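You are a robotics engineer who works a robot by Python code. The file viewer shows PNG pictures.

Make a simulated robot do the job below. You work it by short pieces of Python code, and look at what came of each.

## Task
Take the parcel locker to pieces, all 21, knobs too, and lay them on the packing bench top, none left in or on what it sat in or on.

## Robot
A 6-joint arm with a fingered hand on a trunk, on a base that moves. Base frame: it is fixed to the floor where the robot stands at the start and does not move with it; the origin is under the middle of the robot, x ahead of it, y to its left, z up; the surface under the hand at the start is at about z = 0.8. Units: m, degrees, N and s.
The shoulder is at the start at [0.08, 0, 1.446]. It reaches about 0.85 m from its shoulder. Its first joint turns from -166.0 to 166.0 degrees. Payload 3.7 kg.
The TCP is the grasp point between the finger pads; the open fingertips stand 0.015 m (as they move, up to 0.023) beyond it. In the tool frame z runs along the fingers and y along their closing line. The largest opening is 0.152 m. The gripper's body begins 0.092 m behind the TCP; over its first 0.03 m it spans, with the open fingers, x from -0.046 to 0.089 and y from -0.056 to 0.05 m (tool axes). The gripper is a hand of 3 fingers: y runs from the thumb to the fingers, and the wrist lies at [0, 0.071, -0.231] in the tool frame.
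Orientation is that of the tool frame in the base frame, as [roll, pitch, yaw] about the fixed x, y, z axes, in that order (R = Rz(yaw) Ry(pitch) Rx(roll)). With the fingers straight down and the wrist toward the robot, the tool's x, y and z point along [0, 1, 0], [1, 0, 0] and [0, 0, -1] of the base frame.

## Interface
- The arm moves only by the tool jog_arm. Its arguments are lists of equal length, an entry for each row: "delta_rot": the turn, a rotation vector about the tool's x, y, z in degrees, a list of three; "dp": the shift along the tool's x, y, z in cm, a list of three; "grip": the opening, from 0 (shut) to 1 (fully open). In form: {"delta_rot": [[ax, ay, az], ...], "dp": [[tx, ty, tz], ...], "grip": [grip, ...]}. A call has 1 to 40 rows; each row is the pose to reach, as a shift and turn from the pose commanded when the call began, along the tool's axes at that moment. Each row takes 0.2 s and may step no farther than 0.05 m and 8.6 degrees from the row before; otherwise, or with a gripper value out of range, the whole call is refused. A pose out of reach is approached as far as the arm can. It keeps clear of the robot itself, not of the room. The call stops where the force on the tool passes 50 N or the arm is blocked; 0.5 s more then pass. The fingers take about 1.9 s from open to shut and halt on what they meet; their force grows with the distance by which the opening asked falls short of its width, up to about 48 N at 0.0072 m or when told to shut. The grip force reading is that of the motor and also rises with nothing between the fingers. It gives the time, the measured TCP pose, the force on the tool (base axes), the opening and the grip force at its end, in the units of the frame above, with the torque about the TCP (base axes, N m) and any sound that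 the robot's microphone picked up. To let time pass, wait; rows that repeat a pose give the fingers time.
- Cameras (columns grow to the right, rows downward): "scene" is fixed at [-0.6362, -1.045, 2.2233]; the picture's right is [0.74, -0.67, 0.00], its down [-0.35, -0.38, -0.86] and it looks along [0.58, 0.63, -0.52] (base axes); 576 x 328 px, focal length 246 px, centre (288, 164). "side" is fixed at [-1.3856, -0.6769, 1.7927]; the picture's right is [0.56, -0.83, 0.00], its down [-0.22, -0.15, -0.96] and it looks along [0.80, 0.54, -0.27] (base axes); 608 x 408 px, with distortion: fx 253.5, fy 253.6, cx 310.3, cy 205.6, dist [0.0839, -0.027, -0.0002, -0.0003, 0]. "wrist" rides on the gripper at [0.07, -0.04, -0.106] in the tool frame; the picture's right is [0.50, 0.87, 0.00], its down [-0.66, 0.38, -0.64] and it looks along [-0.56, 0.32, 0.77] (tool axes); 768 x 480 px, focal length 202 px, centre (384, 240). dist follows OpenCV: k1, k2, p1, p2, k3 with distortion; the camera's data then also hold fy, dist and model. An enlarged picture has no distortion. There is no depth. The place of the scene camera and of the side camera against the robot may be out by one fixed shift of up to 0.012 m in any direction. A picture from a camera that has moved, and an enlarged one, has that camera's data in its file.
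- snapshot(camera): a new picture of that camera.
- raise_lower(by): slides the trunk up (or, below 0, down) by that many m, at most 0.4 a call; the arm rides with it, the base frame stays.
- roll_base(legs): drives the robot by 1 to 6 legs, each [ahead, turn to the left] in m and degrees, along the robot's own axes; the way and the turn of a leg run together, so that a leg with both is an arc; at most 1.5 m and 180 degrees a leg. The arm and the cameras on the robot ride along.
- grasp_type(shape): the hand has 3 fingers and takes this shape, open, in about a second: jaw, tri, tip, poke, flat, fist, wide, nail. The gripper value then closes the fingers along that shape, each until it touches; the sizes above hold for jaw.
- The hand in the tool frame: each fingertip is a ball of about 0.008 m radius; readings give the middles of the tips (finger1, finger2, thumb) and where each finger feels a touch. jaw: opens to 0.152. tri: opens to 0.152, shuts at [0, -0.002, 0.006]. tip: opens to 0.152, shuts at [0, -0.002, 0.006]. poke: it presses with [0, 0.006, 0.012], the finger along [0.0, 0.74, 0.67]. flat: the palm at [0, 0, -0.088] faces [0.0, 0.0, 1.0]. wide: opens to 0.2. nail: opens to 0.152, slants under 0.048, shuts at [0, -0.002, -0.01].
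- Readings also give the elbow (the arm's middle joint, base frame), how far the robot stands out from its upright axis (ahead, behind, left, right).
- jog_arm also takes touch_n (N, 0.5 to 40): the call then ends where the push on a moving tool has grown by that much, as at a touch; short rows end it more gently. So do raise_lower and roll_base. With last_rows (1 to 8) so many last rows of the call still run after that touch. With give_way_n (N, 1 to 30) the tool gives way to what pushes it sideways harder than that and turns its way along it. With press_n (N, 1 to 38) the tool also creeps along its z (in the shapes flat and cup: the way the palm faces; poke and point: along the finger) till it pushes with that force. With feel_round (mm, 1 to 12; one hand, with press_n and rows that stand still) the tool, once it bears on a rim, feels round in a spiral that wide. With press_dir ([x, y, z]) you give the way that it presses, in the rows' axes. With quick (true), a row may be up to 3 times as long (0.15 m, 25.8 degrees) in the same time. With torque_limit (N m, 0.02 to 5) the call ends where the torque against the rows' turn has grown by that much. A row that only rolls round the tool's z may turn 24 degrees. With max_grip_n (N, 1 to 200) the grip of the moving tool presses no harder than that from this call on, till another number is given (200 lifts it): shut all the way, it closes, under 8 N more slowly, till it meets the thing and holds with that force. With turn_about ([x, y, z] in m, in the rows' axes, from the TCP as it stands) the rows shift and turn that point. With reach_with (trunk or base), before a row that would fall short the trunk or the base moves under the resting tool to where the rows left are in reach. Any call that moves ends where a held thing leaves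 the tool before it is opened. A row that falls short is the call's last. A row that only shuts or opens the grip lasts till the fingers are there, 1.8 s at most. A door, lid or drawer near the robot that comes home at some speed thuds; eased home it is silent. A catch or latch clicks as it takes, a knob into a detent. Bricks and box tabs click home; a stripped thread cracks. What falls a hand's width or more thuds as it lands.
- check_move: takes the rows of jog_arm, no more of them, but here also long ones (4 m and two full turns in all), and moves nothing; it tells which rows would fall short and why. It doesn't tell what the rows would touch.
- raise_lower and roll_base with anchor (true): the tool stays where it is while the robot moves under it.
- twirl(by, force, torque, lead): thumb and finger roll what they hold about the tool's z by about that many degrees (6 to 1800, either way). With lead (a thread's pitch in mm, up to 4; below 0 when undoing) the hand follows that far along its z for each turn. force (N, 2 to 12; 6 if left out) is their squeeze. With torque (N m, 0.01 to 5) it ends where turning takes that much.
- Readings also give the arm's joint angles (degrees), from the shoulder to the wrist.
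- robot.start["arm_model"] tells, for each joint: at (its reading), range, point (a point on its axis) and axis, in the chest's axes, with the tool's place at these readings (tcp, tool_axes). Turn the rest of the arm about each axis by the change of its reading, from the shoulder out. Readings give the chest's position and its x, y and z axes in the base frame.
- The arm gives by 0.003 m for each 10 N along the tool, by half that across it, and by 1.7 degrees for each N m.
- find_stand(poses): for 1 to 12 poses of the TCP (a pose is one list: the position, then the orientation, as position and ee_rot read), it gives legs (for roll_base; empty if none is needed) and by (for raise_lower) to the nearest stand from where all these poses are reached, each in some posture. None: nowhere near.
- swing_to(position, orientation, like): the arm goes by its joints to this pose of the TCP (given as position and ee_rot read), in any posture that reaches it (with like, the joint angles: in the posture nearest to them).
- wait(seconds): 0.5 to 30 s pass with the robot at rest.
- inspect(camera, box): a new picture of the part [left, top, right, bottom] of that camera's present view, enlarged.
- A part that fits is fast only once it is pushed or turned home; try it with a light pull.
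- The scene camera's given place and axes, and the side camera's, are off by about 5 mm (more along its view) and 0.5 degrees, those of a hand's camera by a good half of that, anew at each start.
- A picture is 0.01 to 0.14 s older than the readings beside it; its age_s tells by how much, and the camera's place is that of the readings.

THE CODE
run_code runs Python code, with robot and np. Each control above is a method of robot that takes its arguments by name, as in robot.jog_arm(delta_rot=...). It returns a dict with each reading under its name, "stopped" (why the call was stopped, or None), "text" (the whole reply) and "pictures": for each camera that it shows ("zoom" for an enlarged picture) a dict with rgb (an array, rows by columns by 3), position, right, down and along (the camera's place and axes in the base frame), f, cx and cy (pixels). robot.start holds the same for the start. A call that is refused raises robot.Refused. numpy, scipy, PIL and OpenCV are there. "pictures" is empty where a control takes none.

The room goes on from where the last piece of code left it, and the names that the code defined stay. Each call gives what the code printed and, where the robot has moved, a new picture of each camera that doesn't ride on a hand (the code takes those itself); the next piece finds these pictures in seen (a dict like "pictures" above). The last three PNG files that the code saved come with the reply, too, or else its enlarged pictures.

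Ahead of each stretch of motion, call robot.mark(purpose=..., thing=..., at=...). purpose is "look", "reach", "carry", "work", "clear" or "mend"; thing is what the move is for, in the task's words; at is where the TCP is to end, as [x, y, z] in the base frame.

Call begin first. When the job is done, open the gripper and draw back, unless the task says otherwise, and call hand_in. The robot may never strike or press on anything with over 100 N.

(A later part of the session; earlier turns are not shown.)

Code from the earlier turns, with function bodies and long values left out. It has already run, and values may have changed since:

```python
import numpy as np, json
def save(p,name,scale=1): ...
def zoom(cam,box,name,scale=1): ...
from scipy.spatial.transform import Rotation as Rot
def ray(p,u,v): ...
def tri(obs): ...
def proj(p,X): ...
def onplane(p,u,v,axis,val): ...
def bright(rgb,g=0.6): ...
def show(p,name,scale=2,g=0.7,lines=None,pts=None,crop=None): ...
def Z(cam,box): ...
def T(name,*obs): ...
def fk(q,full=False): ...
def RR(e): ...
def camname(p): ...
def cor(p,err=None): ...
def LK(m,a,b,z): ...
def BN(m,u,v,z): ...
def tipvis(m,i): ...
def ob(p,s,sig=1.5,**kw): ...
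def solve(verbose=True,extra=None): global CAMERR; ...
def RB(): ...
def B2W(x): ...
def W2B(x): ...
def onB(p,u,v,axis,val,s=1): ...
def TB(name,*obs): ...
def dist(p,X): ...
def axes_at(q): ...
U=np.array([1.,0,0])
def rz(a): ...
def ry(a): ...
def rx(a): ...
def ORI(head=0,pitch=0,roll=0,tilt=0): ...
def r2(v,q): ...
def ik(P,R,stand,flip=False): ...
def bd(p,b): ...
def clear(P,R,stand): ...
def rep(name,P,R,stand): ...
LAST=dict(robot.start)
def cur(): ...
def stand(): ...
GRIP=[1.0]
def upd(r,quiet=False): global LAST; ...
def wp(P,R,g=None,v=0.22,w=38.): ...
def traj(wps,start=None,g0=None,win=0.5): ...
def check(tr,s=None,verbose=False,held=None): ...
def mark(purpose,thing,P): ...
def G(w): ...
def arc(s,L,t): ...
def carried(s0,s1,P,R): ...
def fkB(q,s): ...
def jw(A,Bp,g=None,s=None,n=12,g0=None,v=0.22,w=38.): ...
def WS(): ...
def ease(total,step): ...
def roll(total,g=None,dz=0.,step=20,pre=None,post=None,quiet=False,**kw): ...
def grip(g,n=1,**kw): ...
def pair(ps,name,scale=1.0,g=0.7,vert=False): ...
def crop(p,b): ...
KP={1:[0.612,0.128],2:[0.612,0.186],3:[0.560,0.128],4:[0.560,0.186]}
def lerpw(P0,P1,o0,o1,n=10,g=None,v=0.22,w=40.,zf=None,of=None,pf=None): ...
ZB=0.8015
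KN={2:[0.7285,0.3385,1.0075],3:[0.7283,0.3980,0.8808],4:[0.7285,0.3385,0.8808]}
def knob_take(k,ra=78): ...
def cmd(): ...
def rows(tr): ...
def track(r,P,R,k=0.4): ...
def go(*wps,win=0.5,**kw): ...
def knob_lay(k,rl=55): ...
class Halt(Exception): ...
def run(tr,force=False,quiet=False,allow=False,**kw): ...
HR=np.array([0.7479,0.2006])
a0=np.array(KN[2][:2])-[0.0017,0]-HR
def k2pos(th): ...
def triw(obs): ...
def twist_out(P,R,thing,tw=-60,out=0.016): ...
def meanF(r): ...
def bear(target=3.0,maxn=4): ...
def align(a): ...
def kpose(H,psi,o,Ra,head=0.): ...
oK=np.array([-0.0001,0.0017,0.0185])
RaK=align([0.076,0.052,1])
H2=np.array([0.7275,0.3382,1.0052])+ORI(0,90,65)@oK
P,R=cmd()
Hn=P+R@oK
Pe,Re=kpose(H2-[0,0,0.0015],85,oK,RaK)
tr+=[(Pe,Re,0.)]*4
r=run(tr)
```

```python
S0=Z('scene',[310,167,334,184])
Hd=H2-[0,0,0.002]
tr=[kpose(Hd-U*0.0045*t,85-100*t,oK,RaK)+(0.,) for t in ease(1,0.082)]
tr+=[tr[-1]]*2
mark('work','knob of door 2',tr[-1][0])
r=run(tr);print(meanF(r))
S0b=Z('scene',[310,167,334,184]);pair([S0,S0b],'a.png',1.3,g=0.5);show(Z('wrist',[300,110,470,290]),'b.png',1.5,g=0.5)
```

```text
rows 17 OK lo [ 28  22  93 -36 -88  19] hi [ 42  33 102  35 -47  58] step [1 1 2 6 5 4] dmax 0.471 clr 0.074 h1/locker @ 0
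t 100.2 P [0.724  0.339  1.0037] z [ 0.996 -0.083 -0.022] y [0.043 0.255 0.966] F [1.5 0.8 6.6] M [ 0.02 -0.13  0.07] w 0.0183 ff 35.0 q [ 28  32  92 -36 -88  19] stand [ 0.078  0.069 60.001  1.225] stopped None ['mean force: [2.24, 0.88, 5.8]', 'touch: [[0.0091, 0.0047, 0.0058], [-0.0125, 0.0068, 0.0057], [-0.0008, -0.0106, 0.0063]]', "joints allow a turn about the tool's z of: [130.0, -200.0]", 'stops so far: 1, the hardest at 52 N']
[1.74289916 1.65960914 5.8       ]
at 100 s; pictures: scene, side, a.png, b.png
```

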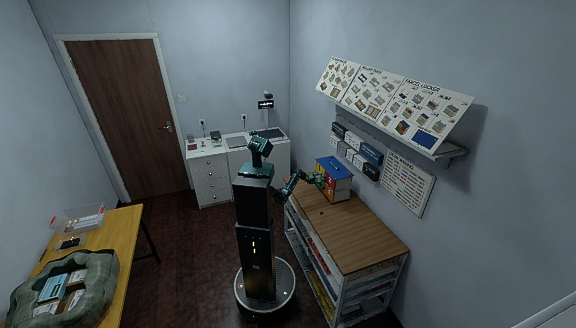

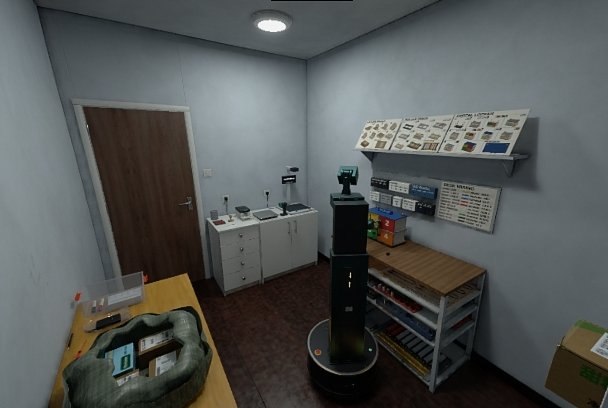

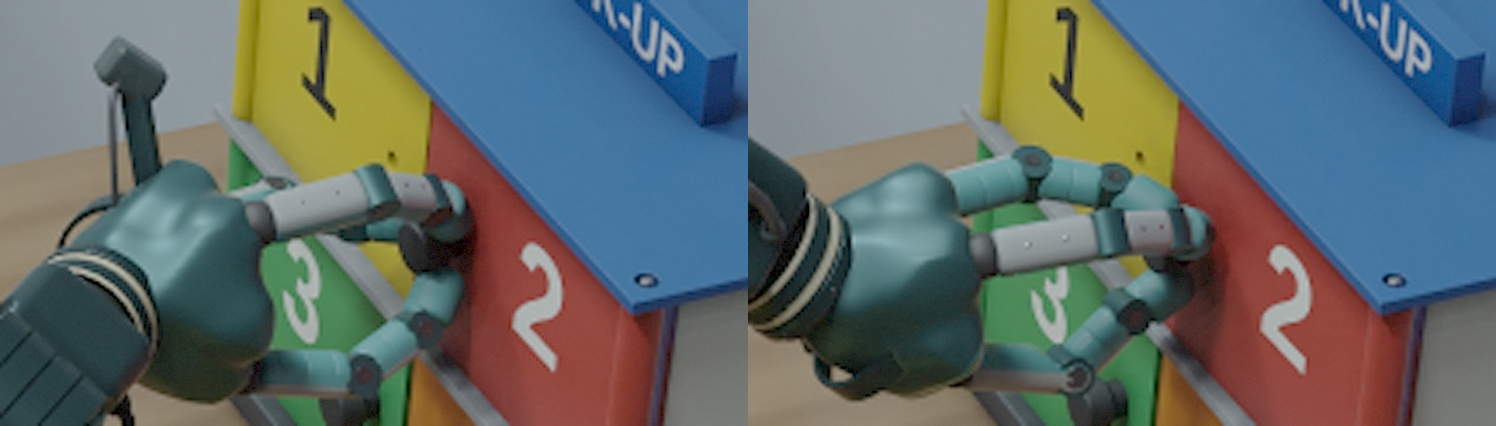

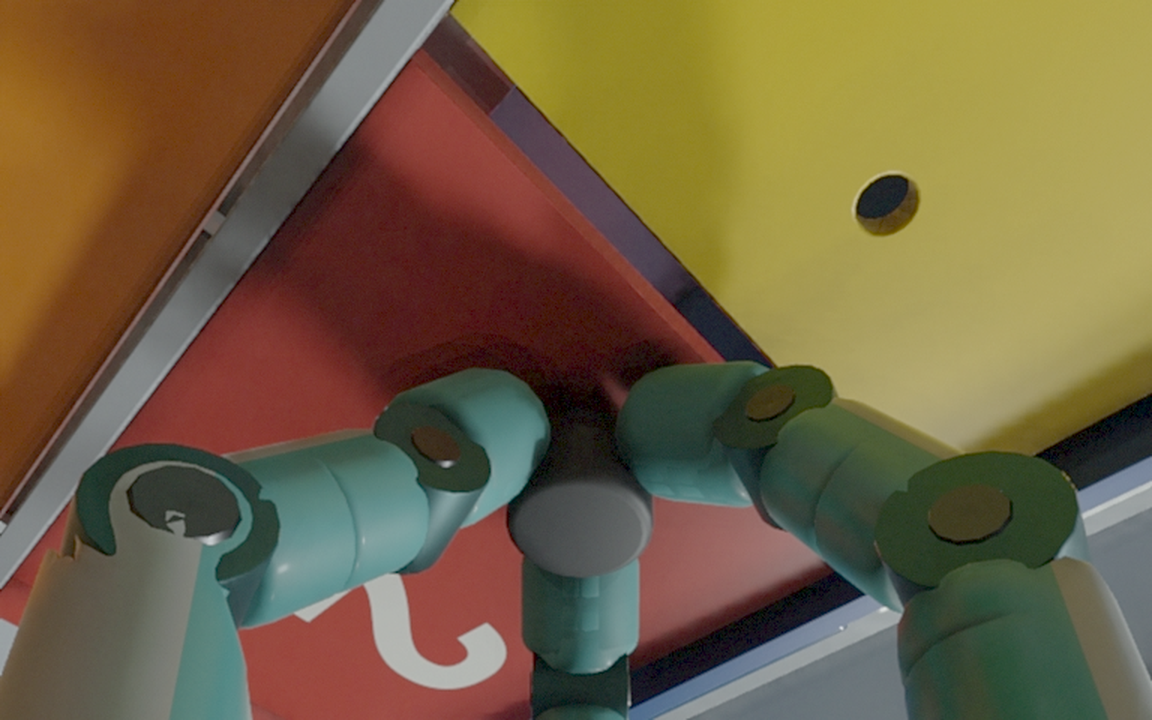

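```python
Hd2=Hd+[0,0.0002,0.0003]
tr=[kpose(Hd2-U*(0.0045+0.0055*t),-15+100*t,oK,RaK)+(0.,) for t in ease(1,0.082)]
tr+=[kpose(Hd2-U*(0.010+0.006*t)+[0,0,0.001*t],85-35*t,oK,RaK)+(0.,) for t in ease(1,0.23)]
r=run(tr)
S0b=Z('scene',[310,167,334,184]);pair([S0,S0b],'a.png',1.3,g=0.5);show(Z('wrist',[300,110,470,290]),'b.png',1.5,g=0.4)
```

```text
rows 22 OK lo [ 28  21  93 -34 -88  20] hi [ 42  33 105  36 -46  59] step [1 1 2 6 5 4] dmax 0.469 clr 0.078 h1/locker @ 0
t 104.8 P [0.7117 0.3378 1.0066] z [ 0.996 -0.008 -0.091] y [ 0.052 -0.771  0.635] F [1.8 1.3 4.2] M [-0.02 -0.11  0.05] w 0.0183 ff 35.1 q [ 38  24 106  11 -70  51] stand [ 0.078  0.069 60.001  1.225] stopped None ['touch: [[0.0086, 0.0052, 0.006], [-0.0107, 0.0071, 0.0049], [-0.0003, -0.0106, 0.0062]]', "joints allow a turn about the tool's z of: [80.0, -260.0]", 'stops so far: 1, the hardest at 52 N']
at 105 s; pictures: scene, side, a.png, b.png
```

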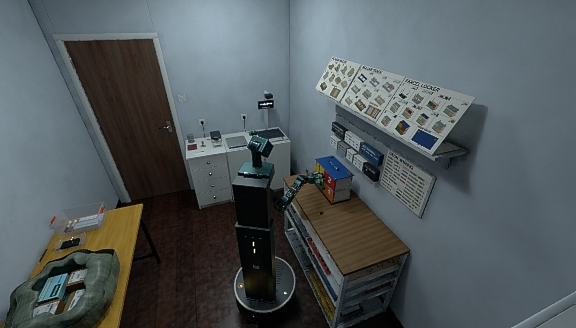

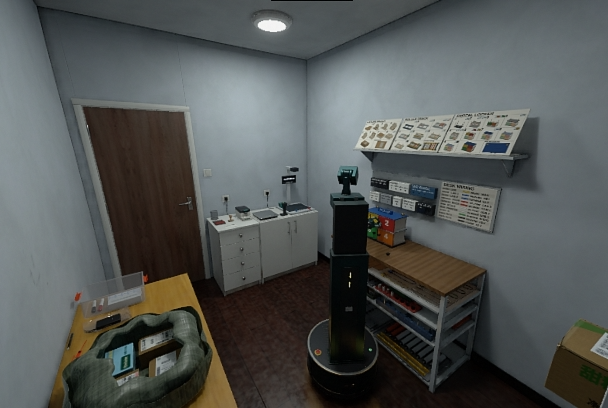

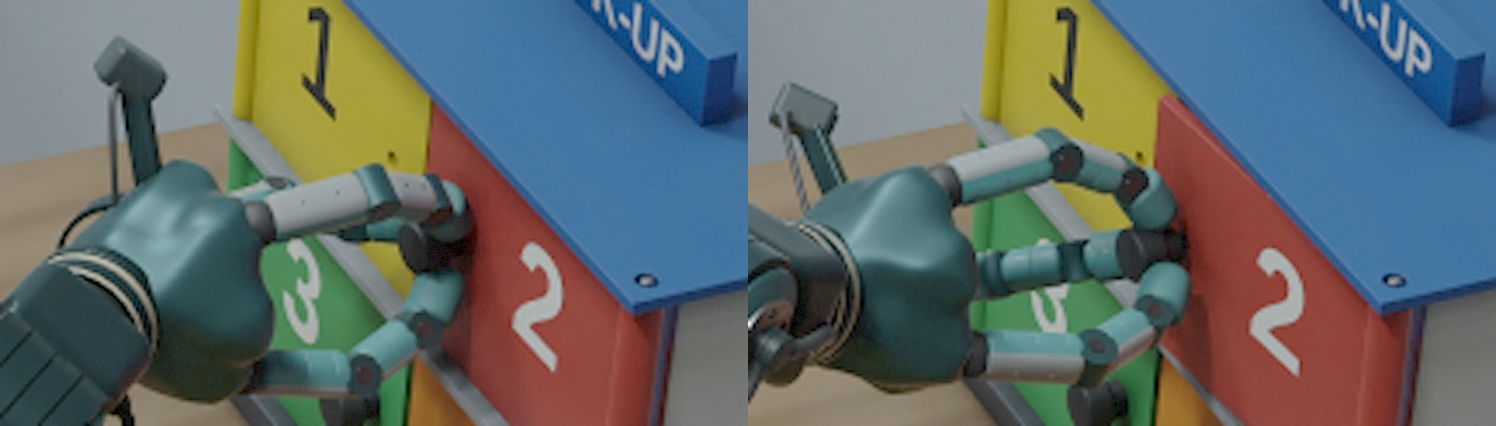

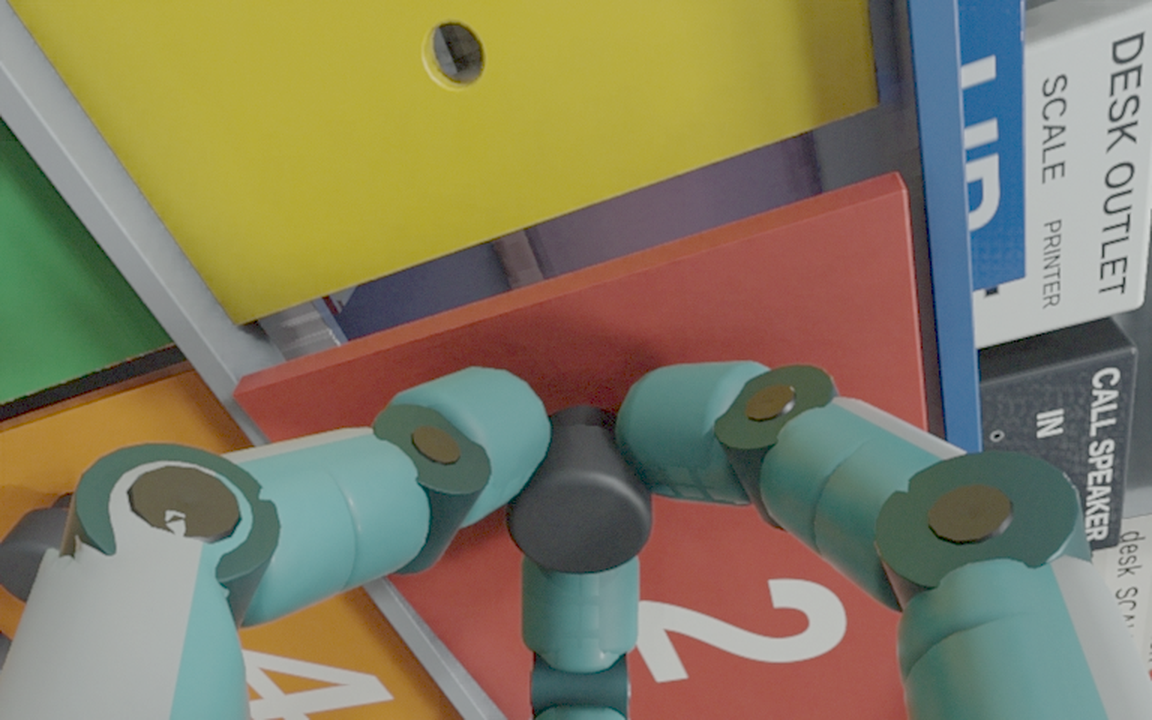

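```python
P,R=cmd();Hs=P+R@oK;print(Hs);Hs=Hs+[0,0.0002,-0.0003];ax=rz(3)@U
tr=[kpose(Hs-ax*0.003*t,50-100*t,oK,RaK,3*t)+(0.,) for t in ease(1,0.08)]
tr+=[kpose(Hs-ax*(0.003+0.0045*t),-50+115*t,oK,RaK,3)+(0.,) for t in ease(1,0.072)]
r=run(tr)
S0c=Z('scene',[310,167,334,184]);pair([S0b,S0c],'a.png',1.3,g=0.5);show(Z('wrist',[300,110,470,290]),'b.png',1.5,g=0.4)
```

```text
[0.73010885 0.33646501 1.00559997]
rows 31 OK lo [ 24  21  89 -60 -89  -1] hi [ 42  30 108  25 -63  53] step [2 1 2 6 4 4] dmax 0.481 clr 0.090 h1/locker @ 0
t 111.4 P [0.7038 0.3363 1.0038] z [ 0.993  0.062 -0.102] y [ 0.099 -0.901  0.421] F [-0.2 -0.2  0.5] M [0.01 0.   0.02] w 0.0179 ff 24.1 q [ 42  21 108  25 -63  54] stand [ 0.079  0.068 60.001  1.226] stopped None ['touch: [[0.0092, 0.0059, 0.0059], [-0.0115, 0.0078, 0.0053], [-0.0014, -0.0112, 0.0058]]', "joints allow a turn about the tool's z of: [70.0, -260.0]", 'stops so far: 1, the hardest at 52 N']
at 111 s; pictures: scene, side, a.png, b.png
```

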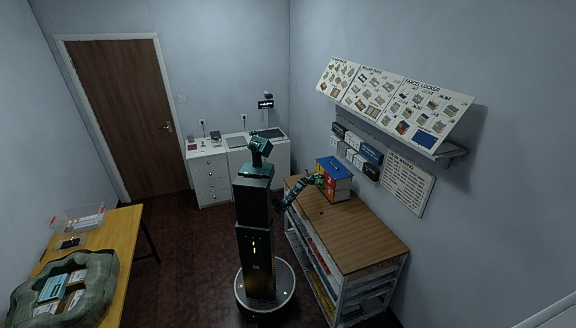

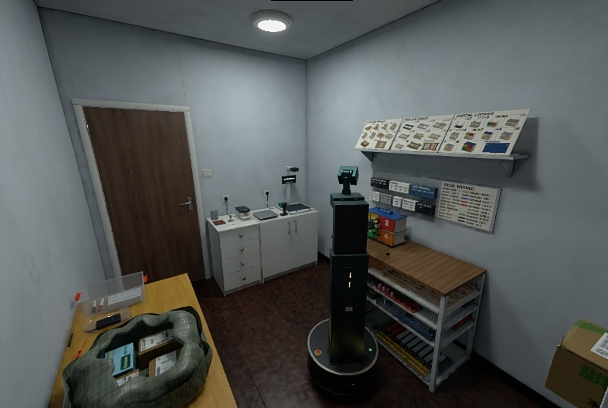

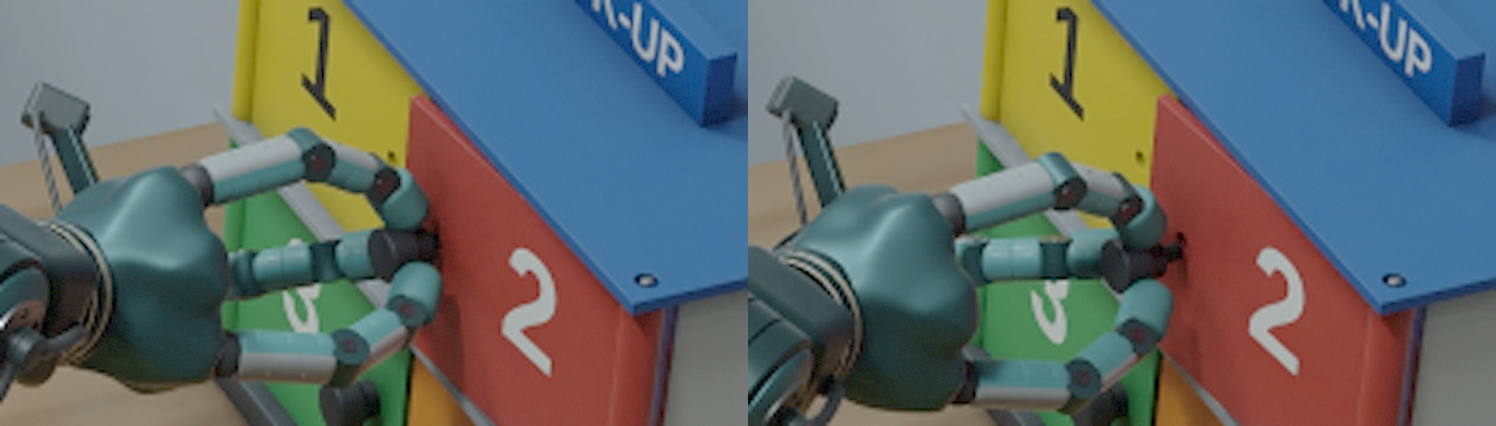

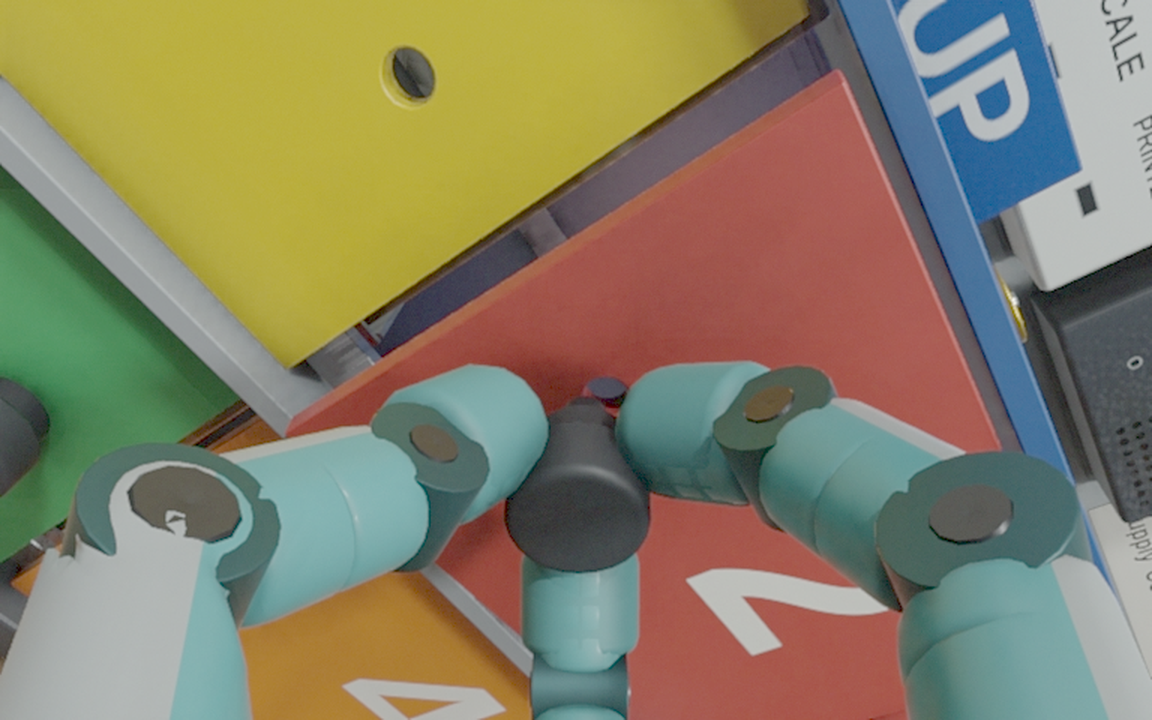

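```python
def slerpw(P0,R0_,P1,R1,n=8,zf=None,rf=None,g=None,v=0.22,w=40.):
    rv=Rot.from_matrix(R0_.T@R1).as_rotvec();out=[];g0=GRIP[0];P1=np.array(P1,float)
    for i in range(1,n+1):
        t=i/n;P=P0+(P1-P0)*t
        if zf: P[2]=P0[2]+(P1[2]-P0[2])*zf(t)
        out.append(wp(P,R0_@Rot.from_rotvec(rv*(rf(t) if rf else t)).as_matrix(),None if g is None else g0+(g-g0)*t,v,w))
    return out
def knob_lay(k,lift=0.0):
    P,R=cmd();Pp=np.r_[KP[k],ZB+0.0195];RP=ORI(0,55,60)
    mark('carry','knob of door %d'%k,Pp)
    P1=P-[0.02,0,0]
    go(wp(P1,R,v=0.1),*slerpw(P1,R,Pp+[-0.003,0,0.04],RP,zf=lambda t:t**1.5),wp(Pp+[0,0,0.01],RP,v=0.08))
    if LAST['width']<0.012: raise Halt('empty')
    go(wp(Pp,RP,v=0.03),win=0.3,touch_n=3,allow=True)
    P,R=cmd();mark('clear','knob of door %d'%k,P-R[:,2]*0.04+[0,0,0.04])
    P1=P+[0,0,0.0035]
    tr=[(P,R,G(0.024)),(P+[0,0,0.0015],R,G(0.031)),(P1,R,G(0.040)),(P1,R,G(0.042)),(P1,R,G(0.042))]
    tr+=traj([wp(P1-R[:,2]*0.03+[0,0,0.005],R,v=0.07),wp(P1-R[:,2]*0.04+[0,0,0.04],R,v=0.15)],start=(P1,R),g0=G(0.042))
    run(tr)
def knob_pre(k,ra=88):
    P=np.array(KN[k]);R=ORI(0,90,ra)
    mark('reach','knob of door %d'%k,P)
    go(*slerpw(*cmd(),P-[0.03,0,0],R,rf=lambda t:t**1.2),wp(P-[0.025,0,0],R,v=0.1))
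    W=Z('wrist',[300,110,470,290]);show(cor(W),'a.png',1.5,g=0.5,pts=[B2W(P-[0.0017,0,0])]);return W
knob_lay(2)
Wn=knob_pre(4)
Sk=Z('scene',[295,180,345,218]);show(Sk,'b.png',g=0.5)
```

```text
rows 11 OK lo [ 41   8 108  25 -93  50] hi [ 62  21 120  35 -63  58] step [4 2 4 3 8 2] dmax 0.415 clr 0.041 h0/bench @ 10
t 114.1 P [0.6116 0.1852 0.8305] z [ 0.819 -0.005 -0.573] y [ 0.285 -0.863  0.416] F [0.8 0.1 0.3] M [-0.01 -0.    0.02] w 0.0182 ff 24.3 q [ 62   8 112  35 -89  50] stand [ 0.079  0.068 60.001  1.226] stopped None ['touch: [[0.0089, 0.006, 0.0063], [-0.0113, 0.0066, 0.0052], [-0.0012, -0.011, 0.0066]]', "joints allow a turn about the tool's z of: [100.0, -240.0]", 'stops so far: 1, the hardest at 52 N']
rows 4 OK lo [ 62   7 111  35 -89  49] hi [ 62   8 112  35 -87  50] step [0 0 1 0 1 0] dmax 0.406 clr 0.031 h0/bench @ 3
t 115.4 P [0.6112 0.1869 0.8206] z [ 0.817 -0.002 -0.577] y [ 0.288 -0.865  0.411] F [ 1.6 -0.1 -0.1] M [-0.05 -0.02  0.03] w 0.0182 ff 24.2 q [ 62   7 111  35 -88  49] stand [ 0.079  0.068 60.001  1.226] stopped None ['touch: [[0.009, 0.0054, 0.0058], [-0.0115, 0.0072, 0.0052], [-0.001, -0.0104, 0.0056]]', "joints allow a turn about the tool's z of: [100.0, -240.0]", 'stops so far: 1, the hardest at 52 N']
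rows 12 OK lo [  62    6  111   35 -101   49] hi [ 62   8 127  36 -87  58] step [0 1 4 0 3 2] dmax 0.406 clr 0.031 h0/bench @ 0
t 118.9 P [0.5787 0.1852 0.8881] z [ 0.817 -0.002 -0.577] y [ 0.288 -0.865  0.411] F [ 0.4  0.4 -0.8] M [0.01 0.01 0.  ] w 0.0423 ff 0.1 q [  62    8  127   36 -101   58] stand [ 0.079  0.068 60.001  1.226] stopped None ["joints allow a turn about the tool's z of: [100.0, -20.0]", 'stops so far: 1, the hardest at 52 N']
rows 9 OK lo [ 40   6  80  35 -98  12] hi [ 61  14 126  77 -20  58] step [ 4  3  9 14 14 14] dmax 0.510 clr 0.032 h4/bench @ 8
t 121.1 P [0.7023 0.3399 0.8805] z [ 1.    -0.004 -0.001] y [-0.004 -0.999  0.033] F [-0.1  0.3  0. ] M [ 0.   -0.01 -0.03] w 0.0423 ff 0.1 q [ 39  13  80  77 -20  12] stand [ 0.079  0.068 60.001  1.226] stopped None ["joints allow a turn about the tool's z of: [0.0, -280.0]", 'stops so far: 1, the hardest at 52 N']
at 121 s; pictures: scene, side, a.png, b.png
```

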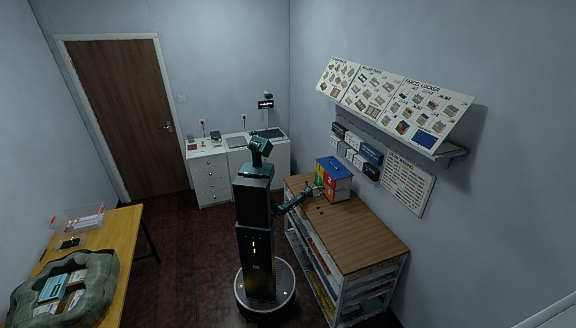

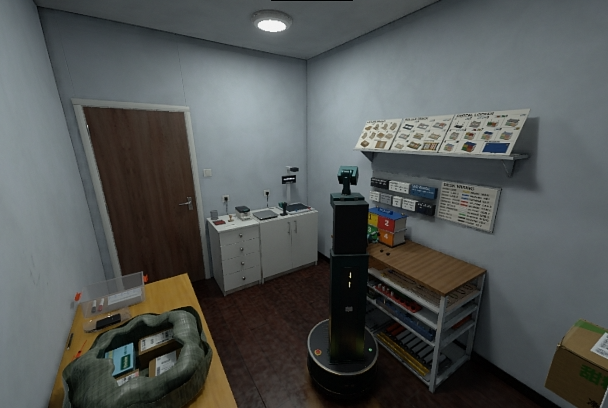

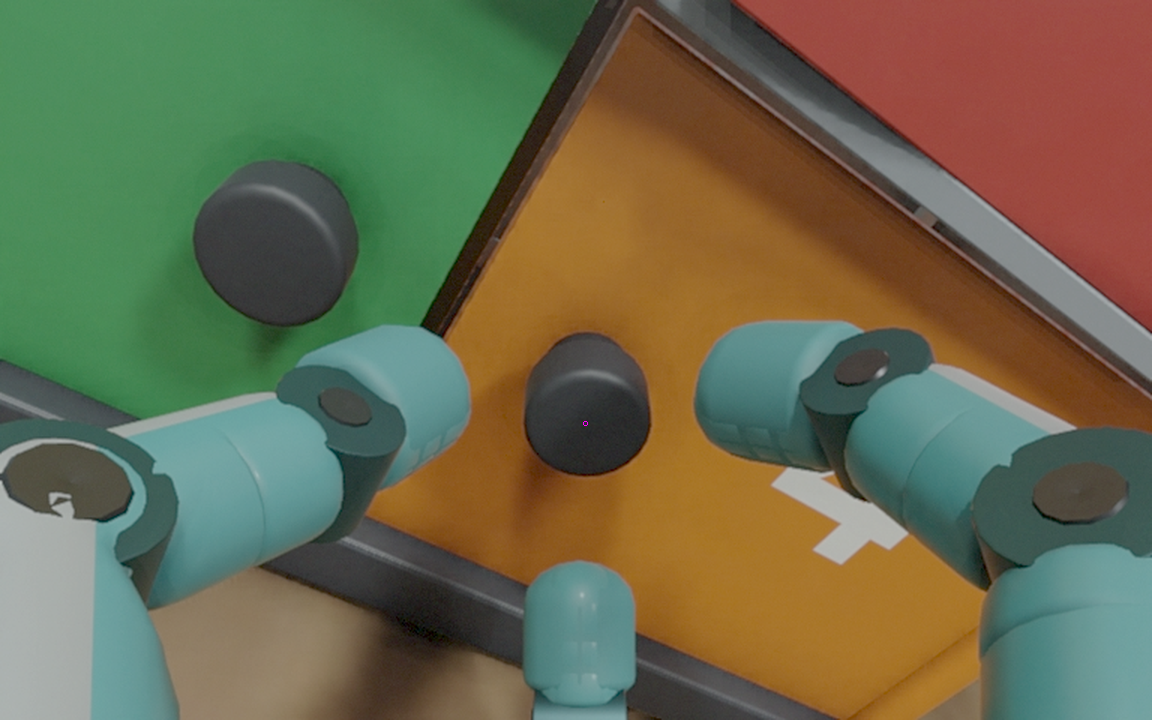

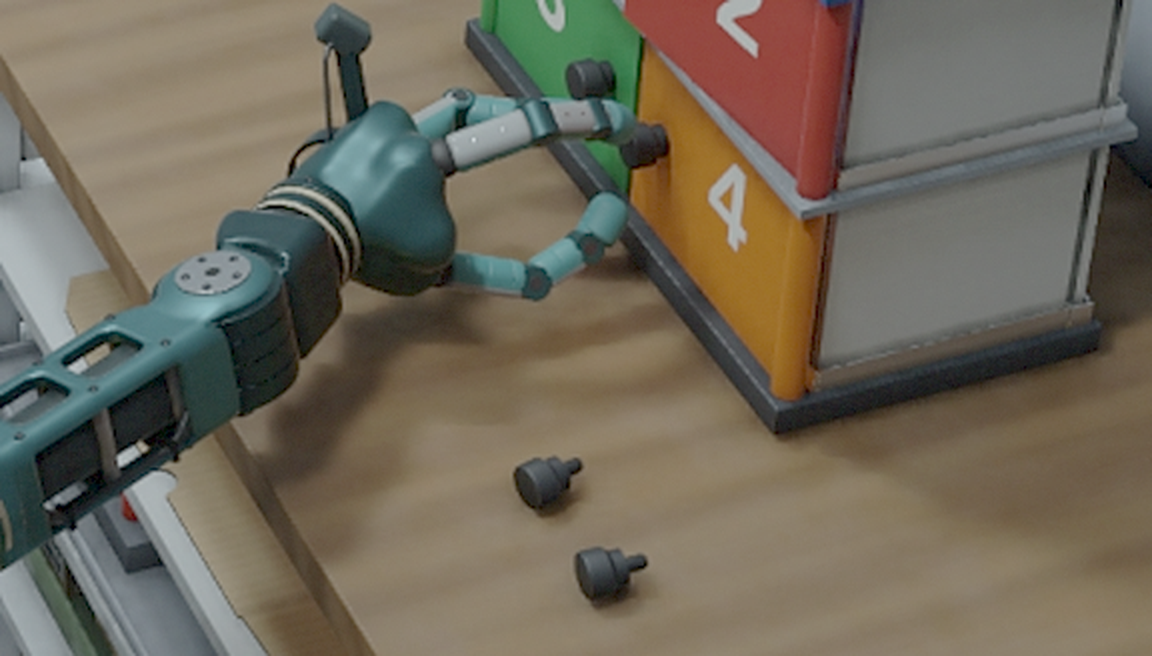

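```python
def circ(T):
    T=np.array(T)[:,:2];A=2*(T[1:]-T[0]);b=(T[1:]**2).sum(1)-(T[0]**2).sum();return np.linalg.solve(A,b)
def knob_pop(k):
    P=np.array(KN[k]);R=ORI(0.2,90,88)
    go(wp(P-[0.01,0,0],R,v=0.06),wp(P,R,v=0.04),win=0.3);print('err',np.round(cur()[0]-P,4))
    mark('work','knob of door %d'%k,P-[0.014,0,0])
    tr=[(P,R,0.)]*2+[(P,R@rz(-a),0.) for a in (3,7,11,15,19,22)];tr+=[tr[-1]]*3
    r=run(tr,max_grip_n=35);print(meanF(r),'centre',circ(LAST['touch']),circ(LAST['fingertips']))
    return r
r=knob_pop(4)
show(Z('wrist',[300,110,470,290]),'a.png',1.5,g=0.5)
```

```text
rows 5 OK lo [ 40  14  73  77 -21   6] hi [ 41  18  79  83 -20  12] step [1 1 2 2 1 2] dmax 0.527 clr 0.031 h4/bench @ 1
t 122.4 P [0.7291 0.3377 0.8809] z [1.    0.006 0.002] y [ 0.006 -0.999  0.031] F [-0.3 -0.4  0.2] M [0.   0.   0.01] w 0.0423 ff 0.0 q [ 41  18  73  84 -22   5] stand [ 0.079  0.068 60.001  1.226] stopped None ["joints allow a turn about the tool's z of: [0.0, -270.0]", 'stops so far: 1, the hardest at 52 N']
err [ 0.0006 -0.0008  0.0001]
rows 11 OK lo [ 40  18  73  39 -28   6] hi [ 41  18  79  83 -21  31] step [0 0 1 9 2 6] dmax 0.527 clr 0.029 h0/bench @ 7
t 125.1 P [0.7279 0.3375 0.8803] z [ 1.     0.005 -0.005] y [ 0.007 -0.915  0.404] F [-0.8 -0.4  0.2] M [ 0.03  0.06 -0.05] w 0.02 ff 25.2 q [ 40  18  80  38 -29  32] stand [ 0.079  0.068 59.993  1.226] stopped None ['mean force: [0.13, 0.33, 0.0]', 'touch: [[0.01, 0.0062, 0.0061], [-0.011, 0.0061, 0.0066], [0.0008, -0.0107, 0.0046]]', "joints allow a turn about the tool's z of: [20.0, -250.0]", 'stops so far: 1, the hardest at 52 N']
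[-0.00401479  0.35466023  0.        ] centre [-0.00047523  0.00094835] [-0.0003363   0.00030906]
at 125 s; pictures: scene, side, a.png
```

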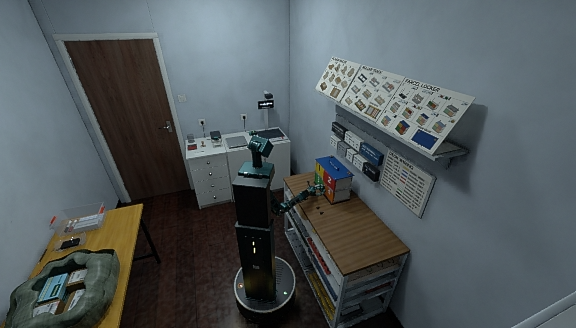

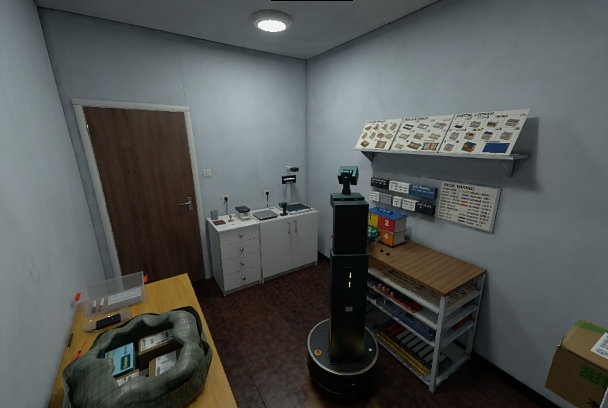

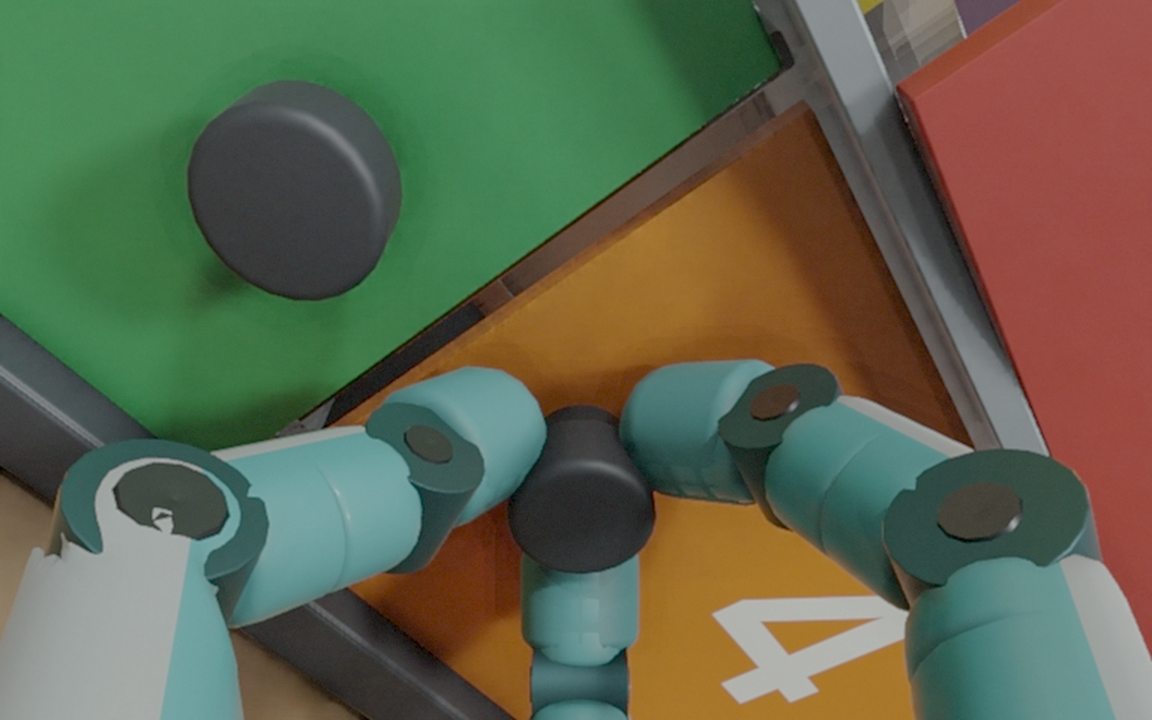

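```python
I3=np.eye(3);oK=np.array([-0.0003,0.0007,0.0185])
P,R=cmd();Hs=P+R@oK-[0,0,0.0013]
tr=[kpose(Hs+[0,0,0.0013*max(0,1-3*t)]-U*0.001*max(0,2*t-1),66-64*t,oK,I3,0.2)+(0.,) for t in ease(1,0.115)];tr+=[tr[-1]]*2
r=run(tr,max_grip_n=40);print(meanF(r),circ(LAST['touch']))
S0=Z('scene',[310,175,334,192]);show(S0,'b.png',g=0.5);show(Z('wrist',[300,110,470,290]),'a.png',1.5,g=0.5)
```

```text
rows 13 OK lo [ 32  18  80 -23 -58  32] hi [ 40  23  83  35 -30  38] step [1 1 1 8 4 3] dmax 0.511 clr 0.019 h0/bench @ 10
t 128.2 P [0.7275 0.337  0.8798] z [1.    0.008 0.005] y [-0.005 -0.038  0.999] F [-0.8 -0.2  1.3] M [-0.03  0.01 -0.05] w 0.0203 ff 28.1 q [ 33  22  80 -23 -58  32] stand [ 0.079  0.068 60.001  1.226] stopped None ['mean force: [0.04, 0.08, 0.12]', 'touch: [[0.0094, 0.0065, 0.0053], [-0.0114, 0.0059, 0.0061], [0.0005, -0.0108, 0.0056]]', "joints allow a turn about the tool's z of: [80.0, -190.0]", 'heard: pop', 'stops so far: 1, the hardest at 52 N']
[0.00688538 0.0891773  0.12      ] [-0.00084513  0.00083131]
at 128 s; pictures: scene, side, b.png, a.png
```

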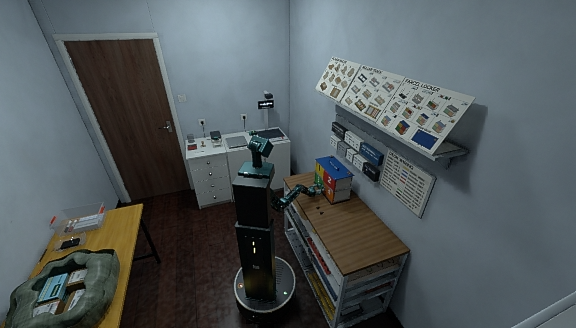

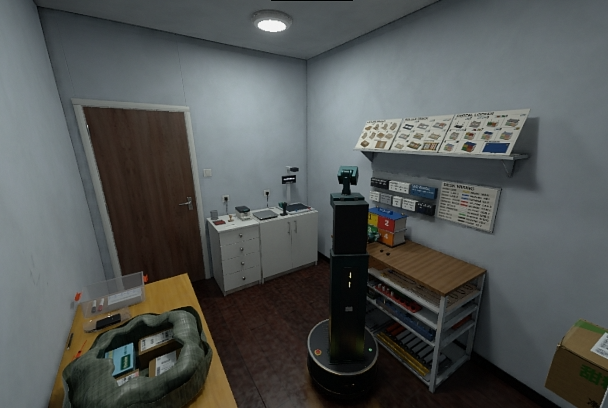

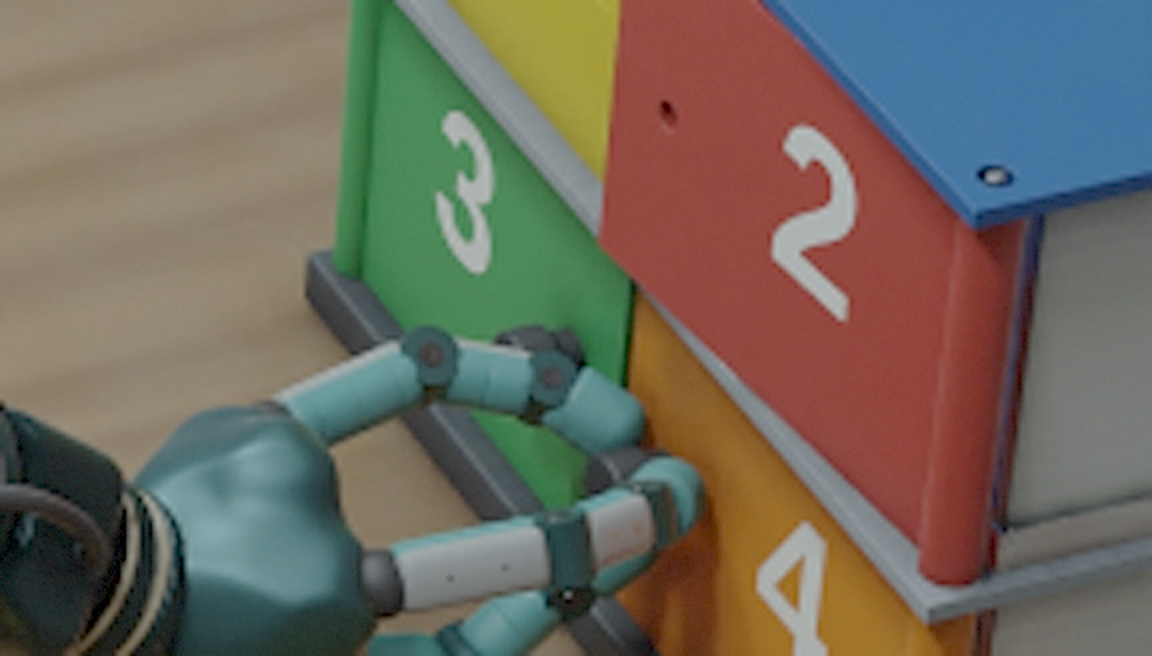

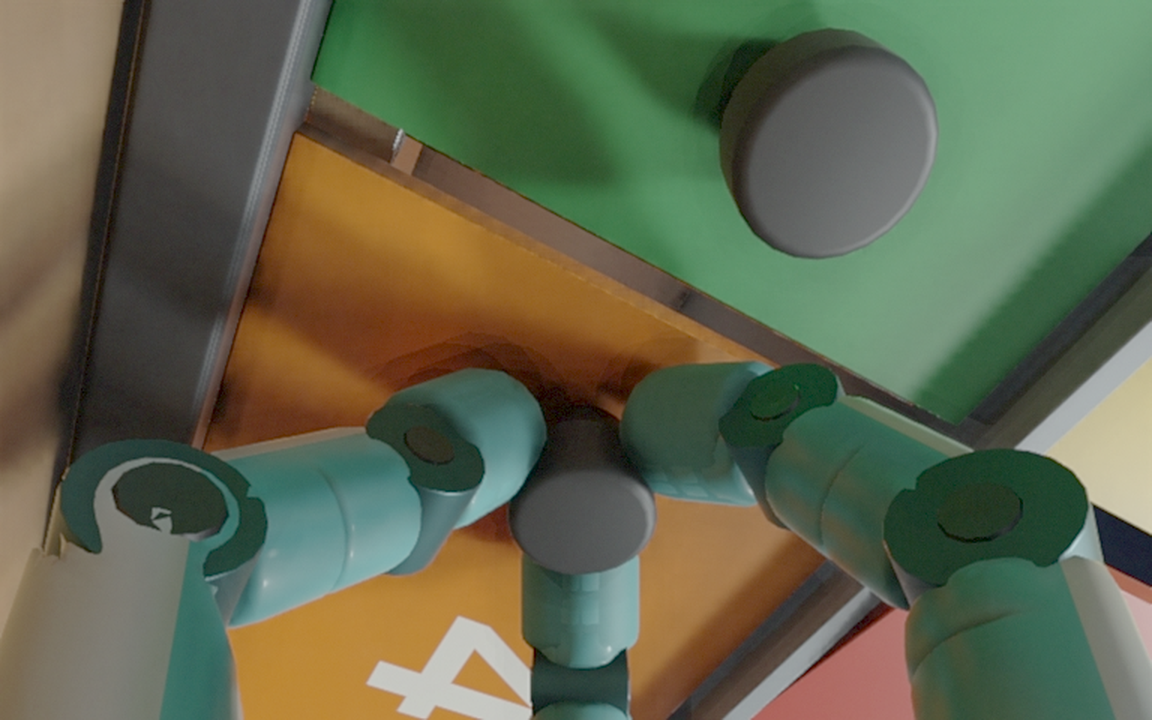

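```python
def ease_out(strokes,down=0.0016,head=0.2,psi0=2):
    P,R=cmd();Hs=P+R@oK;tr=[];d0=0;p0=psi0;first=True
    for p1,d1 in strokes:
        for t in ease(1,8.2/abs(p1-p0)):
            dz=down*(min(1,4*t) if first else 1)
            tr.append(kpose(Hs-[d0+(d1-d0)*t,0,dz],p0+(p1-p0)*t,oK,I3,head)+(0.,))
        d0,p0,first=d1,p1,False
    tr+=[tr[-1]]*2
    r=run(tr);print(meanF(r));return r
oK=np.array([-0.0006,0.0008,0.0185])
ease_out([(80,0.0035),(2,0.0072),(75,0.012)])
S0b=Z('scene',[310,175,334,192]);pair([S0,S0b],'b.png',1.3,g=0.5);show(Z('wrist',[300,110,470,290]),'a.png',1.5,g=0.4)
```

```text
rows 37 OK lo [ 32  16  77 -23 -59  18] hi [ 41  22  85  64 -23  39] step [ 1  1  2 12  4  6] dmax 0.519 clr 0.019 h0/bench @ 23
t 136.1 P [0.7167 0.3386 0.8799] z [1.    0.001 0.002] y [ 0.001 -0.964  0.266] F [1.5 1.1 3.7] M [-0.01 -0.06 -0.02] w 0.0204 ff 40.1 q [ 40  16  80  51 -25  26] stand [ 0.078  0.068 60.005  1.226] stopped None ['mean force: [0.66, -0.06, 3.68]', 'touch: [[0.0091, 0.0061, 0.004], [-0.011, 0.0062, 0.0062], [0.0003, -0.0112, 0.005]]', "joints allow a turn about the tool's z of: [10.0, -260.0]", 'stops so far: 1, the hardest at 52 N']
[0.63391393 0.19326956 3.68      ]
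at 136 s; pictures: scene, side, b.png, a.png
```

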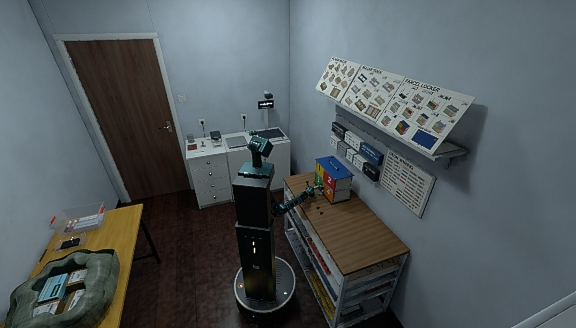

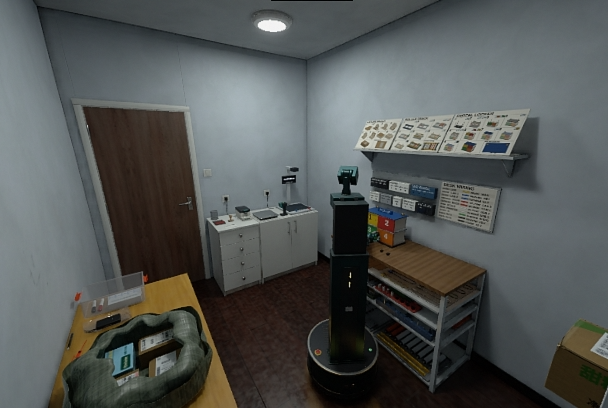

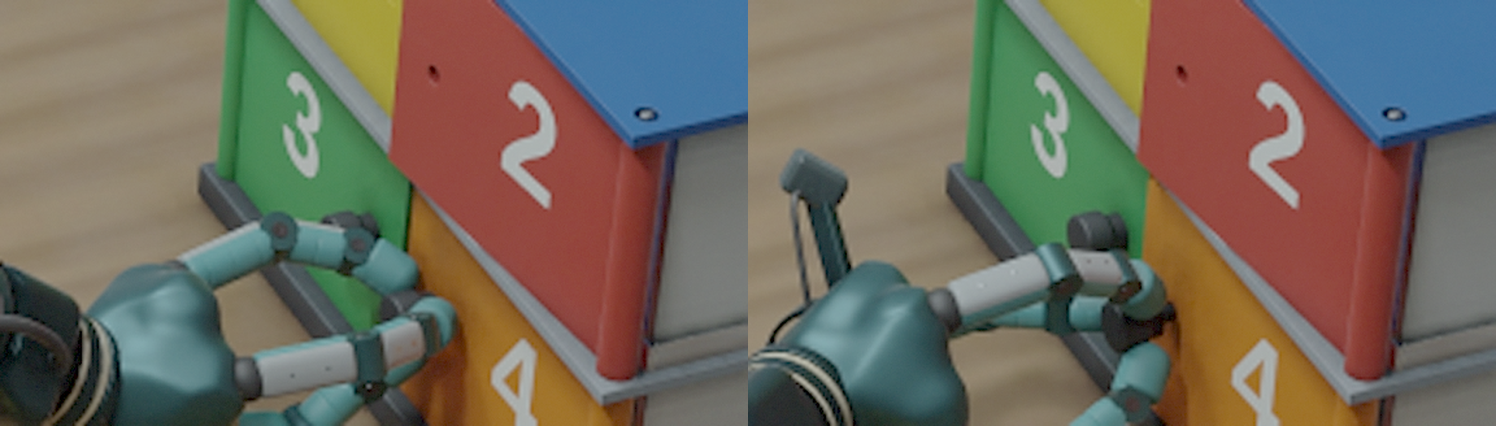

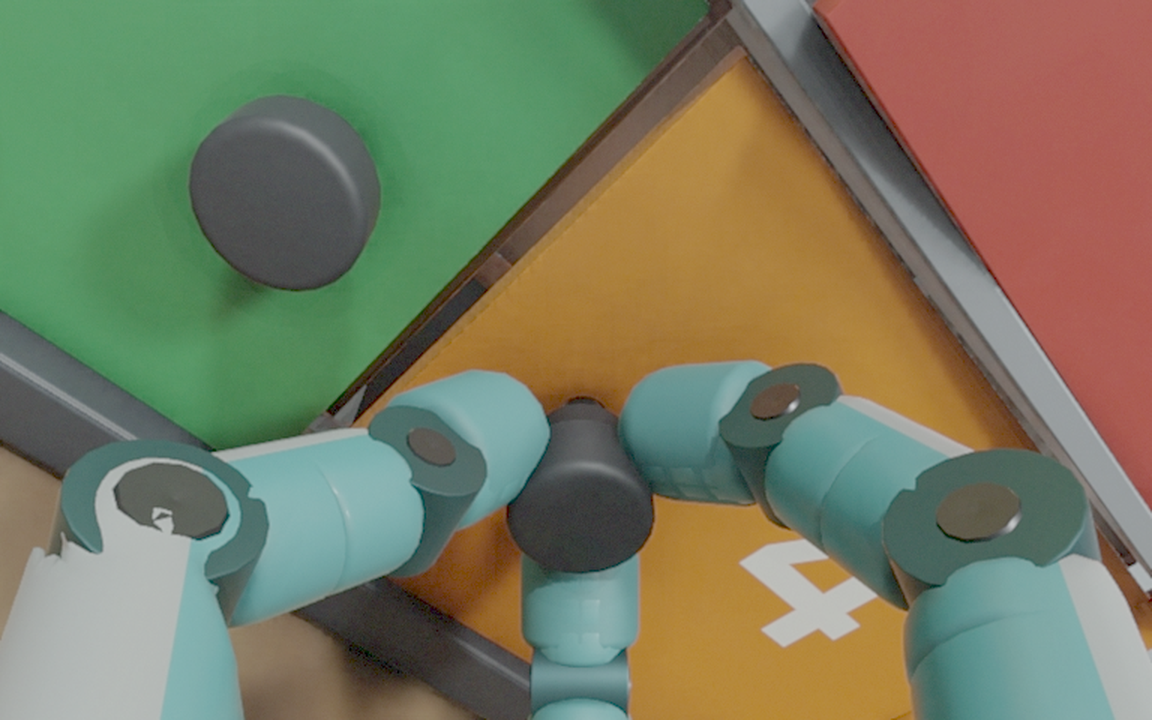

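```python
r=ease_out([(15,0.0065)],down=0.0,psi0=75)
F=meanF(r)
W=Z('wrist',[300,110,470,290]);show(W,'c.png',1.2,g=0.4)
if abs(F[2])<1.2:
    KP[4]=[0.560,0.128];KP[3]=[0.560,0.186]
    P,R=cmd();S0b=Z('scene',[310,175,334,192]);show(S0b,'b.png',g=0.5)
```

```text
rows 12 OK lo [ 33  16  81 -14 -55  28] hi [ 40  19  87  47 -26  40] step [ 1  1  1 10  4  5] dmax 0.508 clr 0.020 h0/bench @ 9
t 139.0 P [0.7107 0.3388 0.8781] z [1.    0.004 0.002] y [-0.001 -0.257  0.966] F [-0.4 -0.1  2.8] M [-0.02 -0.07 -0.03] w 0.0206 ff 40.5 q [ 33  18  86 -14 -55  36] stand [ 0.079  0.067 59.997  1.226] stopped None ['mean force: [-0.22, -0.38, 2.63]', 'touch: [[0.01, 0.0055, 0.005], [-0.0107, 0.0064, 0.0051], [-0.0003, -0.0119, 0.0056]]', "joints allow a turn about the tool's z of: [70.0, -200.0]", 'stops so far: 1, the hardest at 52 N']
[-0.06049158 -0.43490317  2.63      ]
at 139 s; pictures: scene, side, c.png
```

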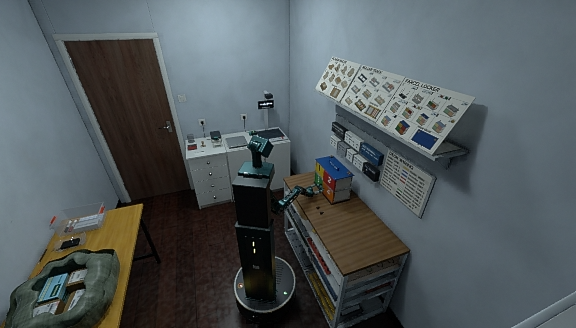

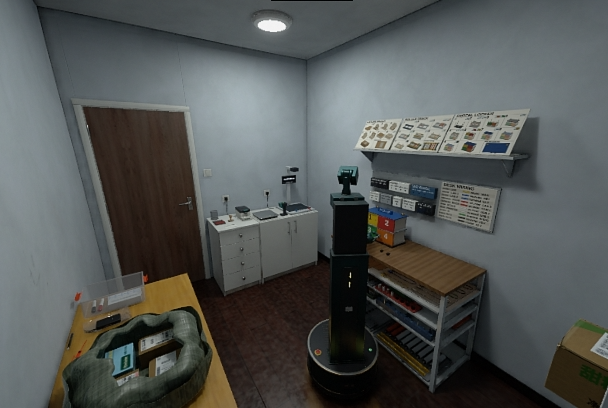

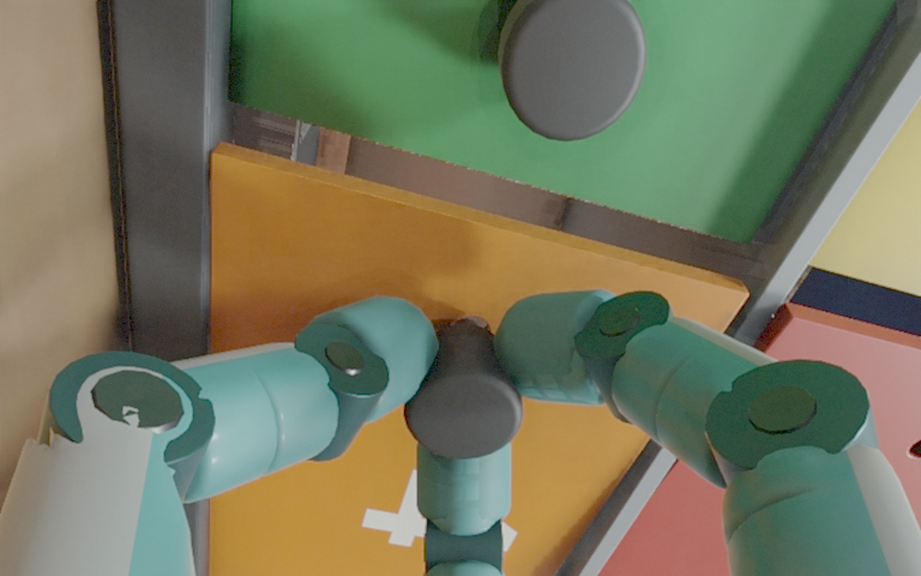

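```python
r=ease_out([(75,0.0025)],down=0.0008,psi0=15)
F=meanF(r)
W=Z('wrist',[300,110,470,290]);show(W,'c.png',1.2,g=0.4)
S0b=Z('scene',[310,175,334,192]);show(S0b,'b.png',g=0.5)
```

```text
rows 12 OK lo [ 33  14  82 -12 -54  27] hi [ 40  18  87  50 -24  40] step [ 1  1  1 10  4  4] dmax 0.505 clr 0.020 h0/bench @ 0
t 141.9 P [0.7057 0.3375 0.878 ] z [ 1.    -0.001 -0.003] y [-0.    -0.965  0.26 ] F [-0.1  0.7 -0.4] M [-0.04  0.    0.01] w 0.0207 ff 27.6 q [ 40  14  82  49 -25  28] stand [ 0.08   0.067 60.001  1.226] stopped None ['mean force: [0.07, 0.27, 0.14]', 'touch: [[0.0103, 0.0058, 0.0053], [-0.0111, 0.006, 0.0056], [0.0005, -0.0115, 0.0046]]', "joints allow a turn about the tool's z of: [10.0, -260.0]", 'stops so far: 1, the hardest at 52 N']
[-0.03696482  0.27646628  0.14      ]
at 142 s; pictures: scene, side, c.png, b.png
```

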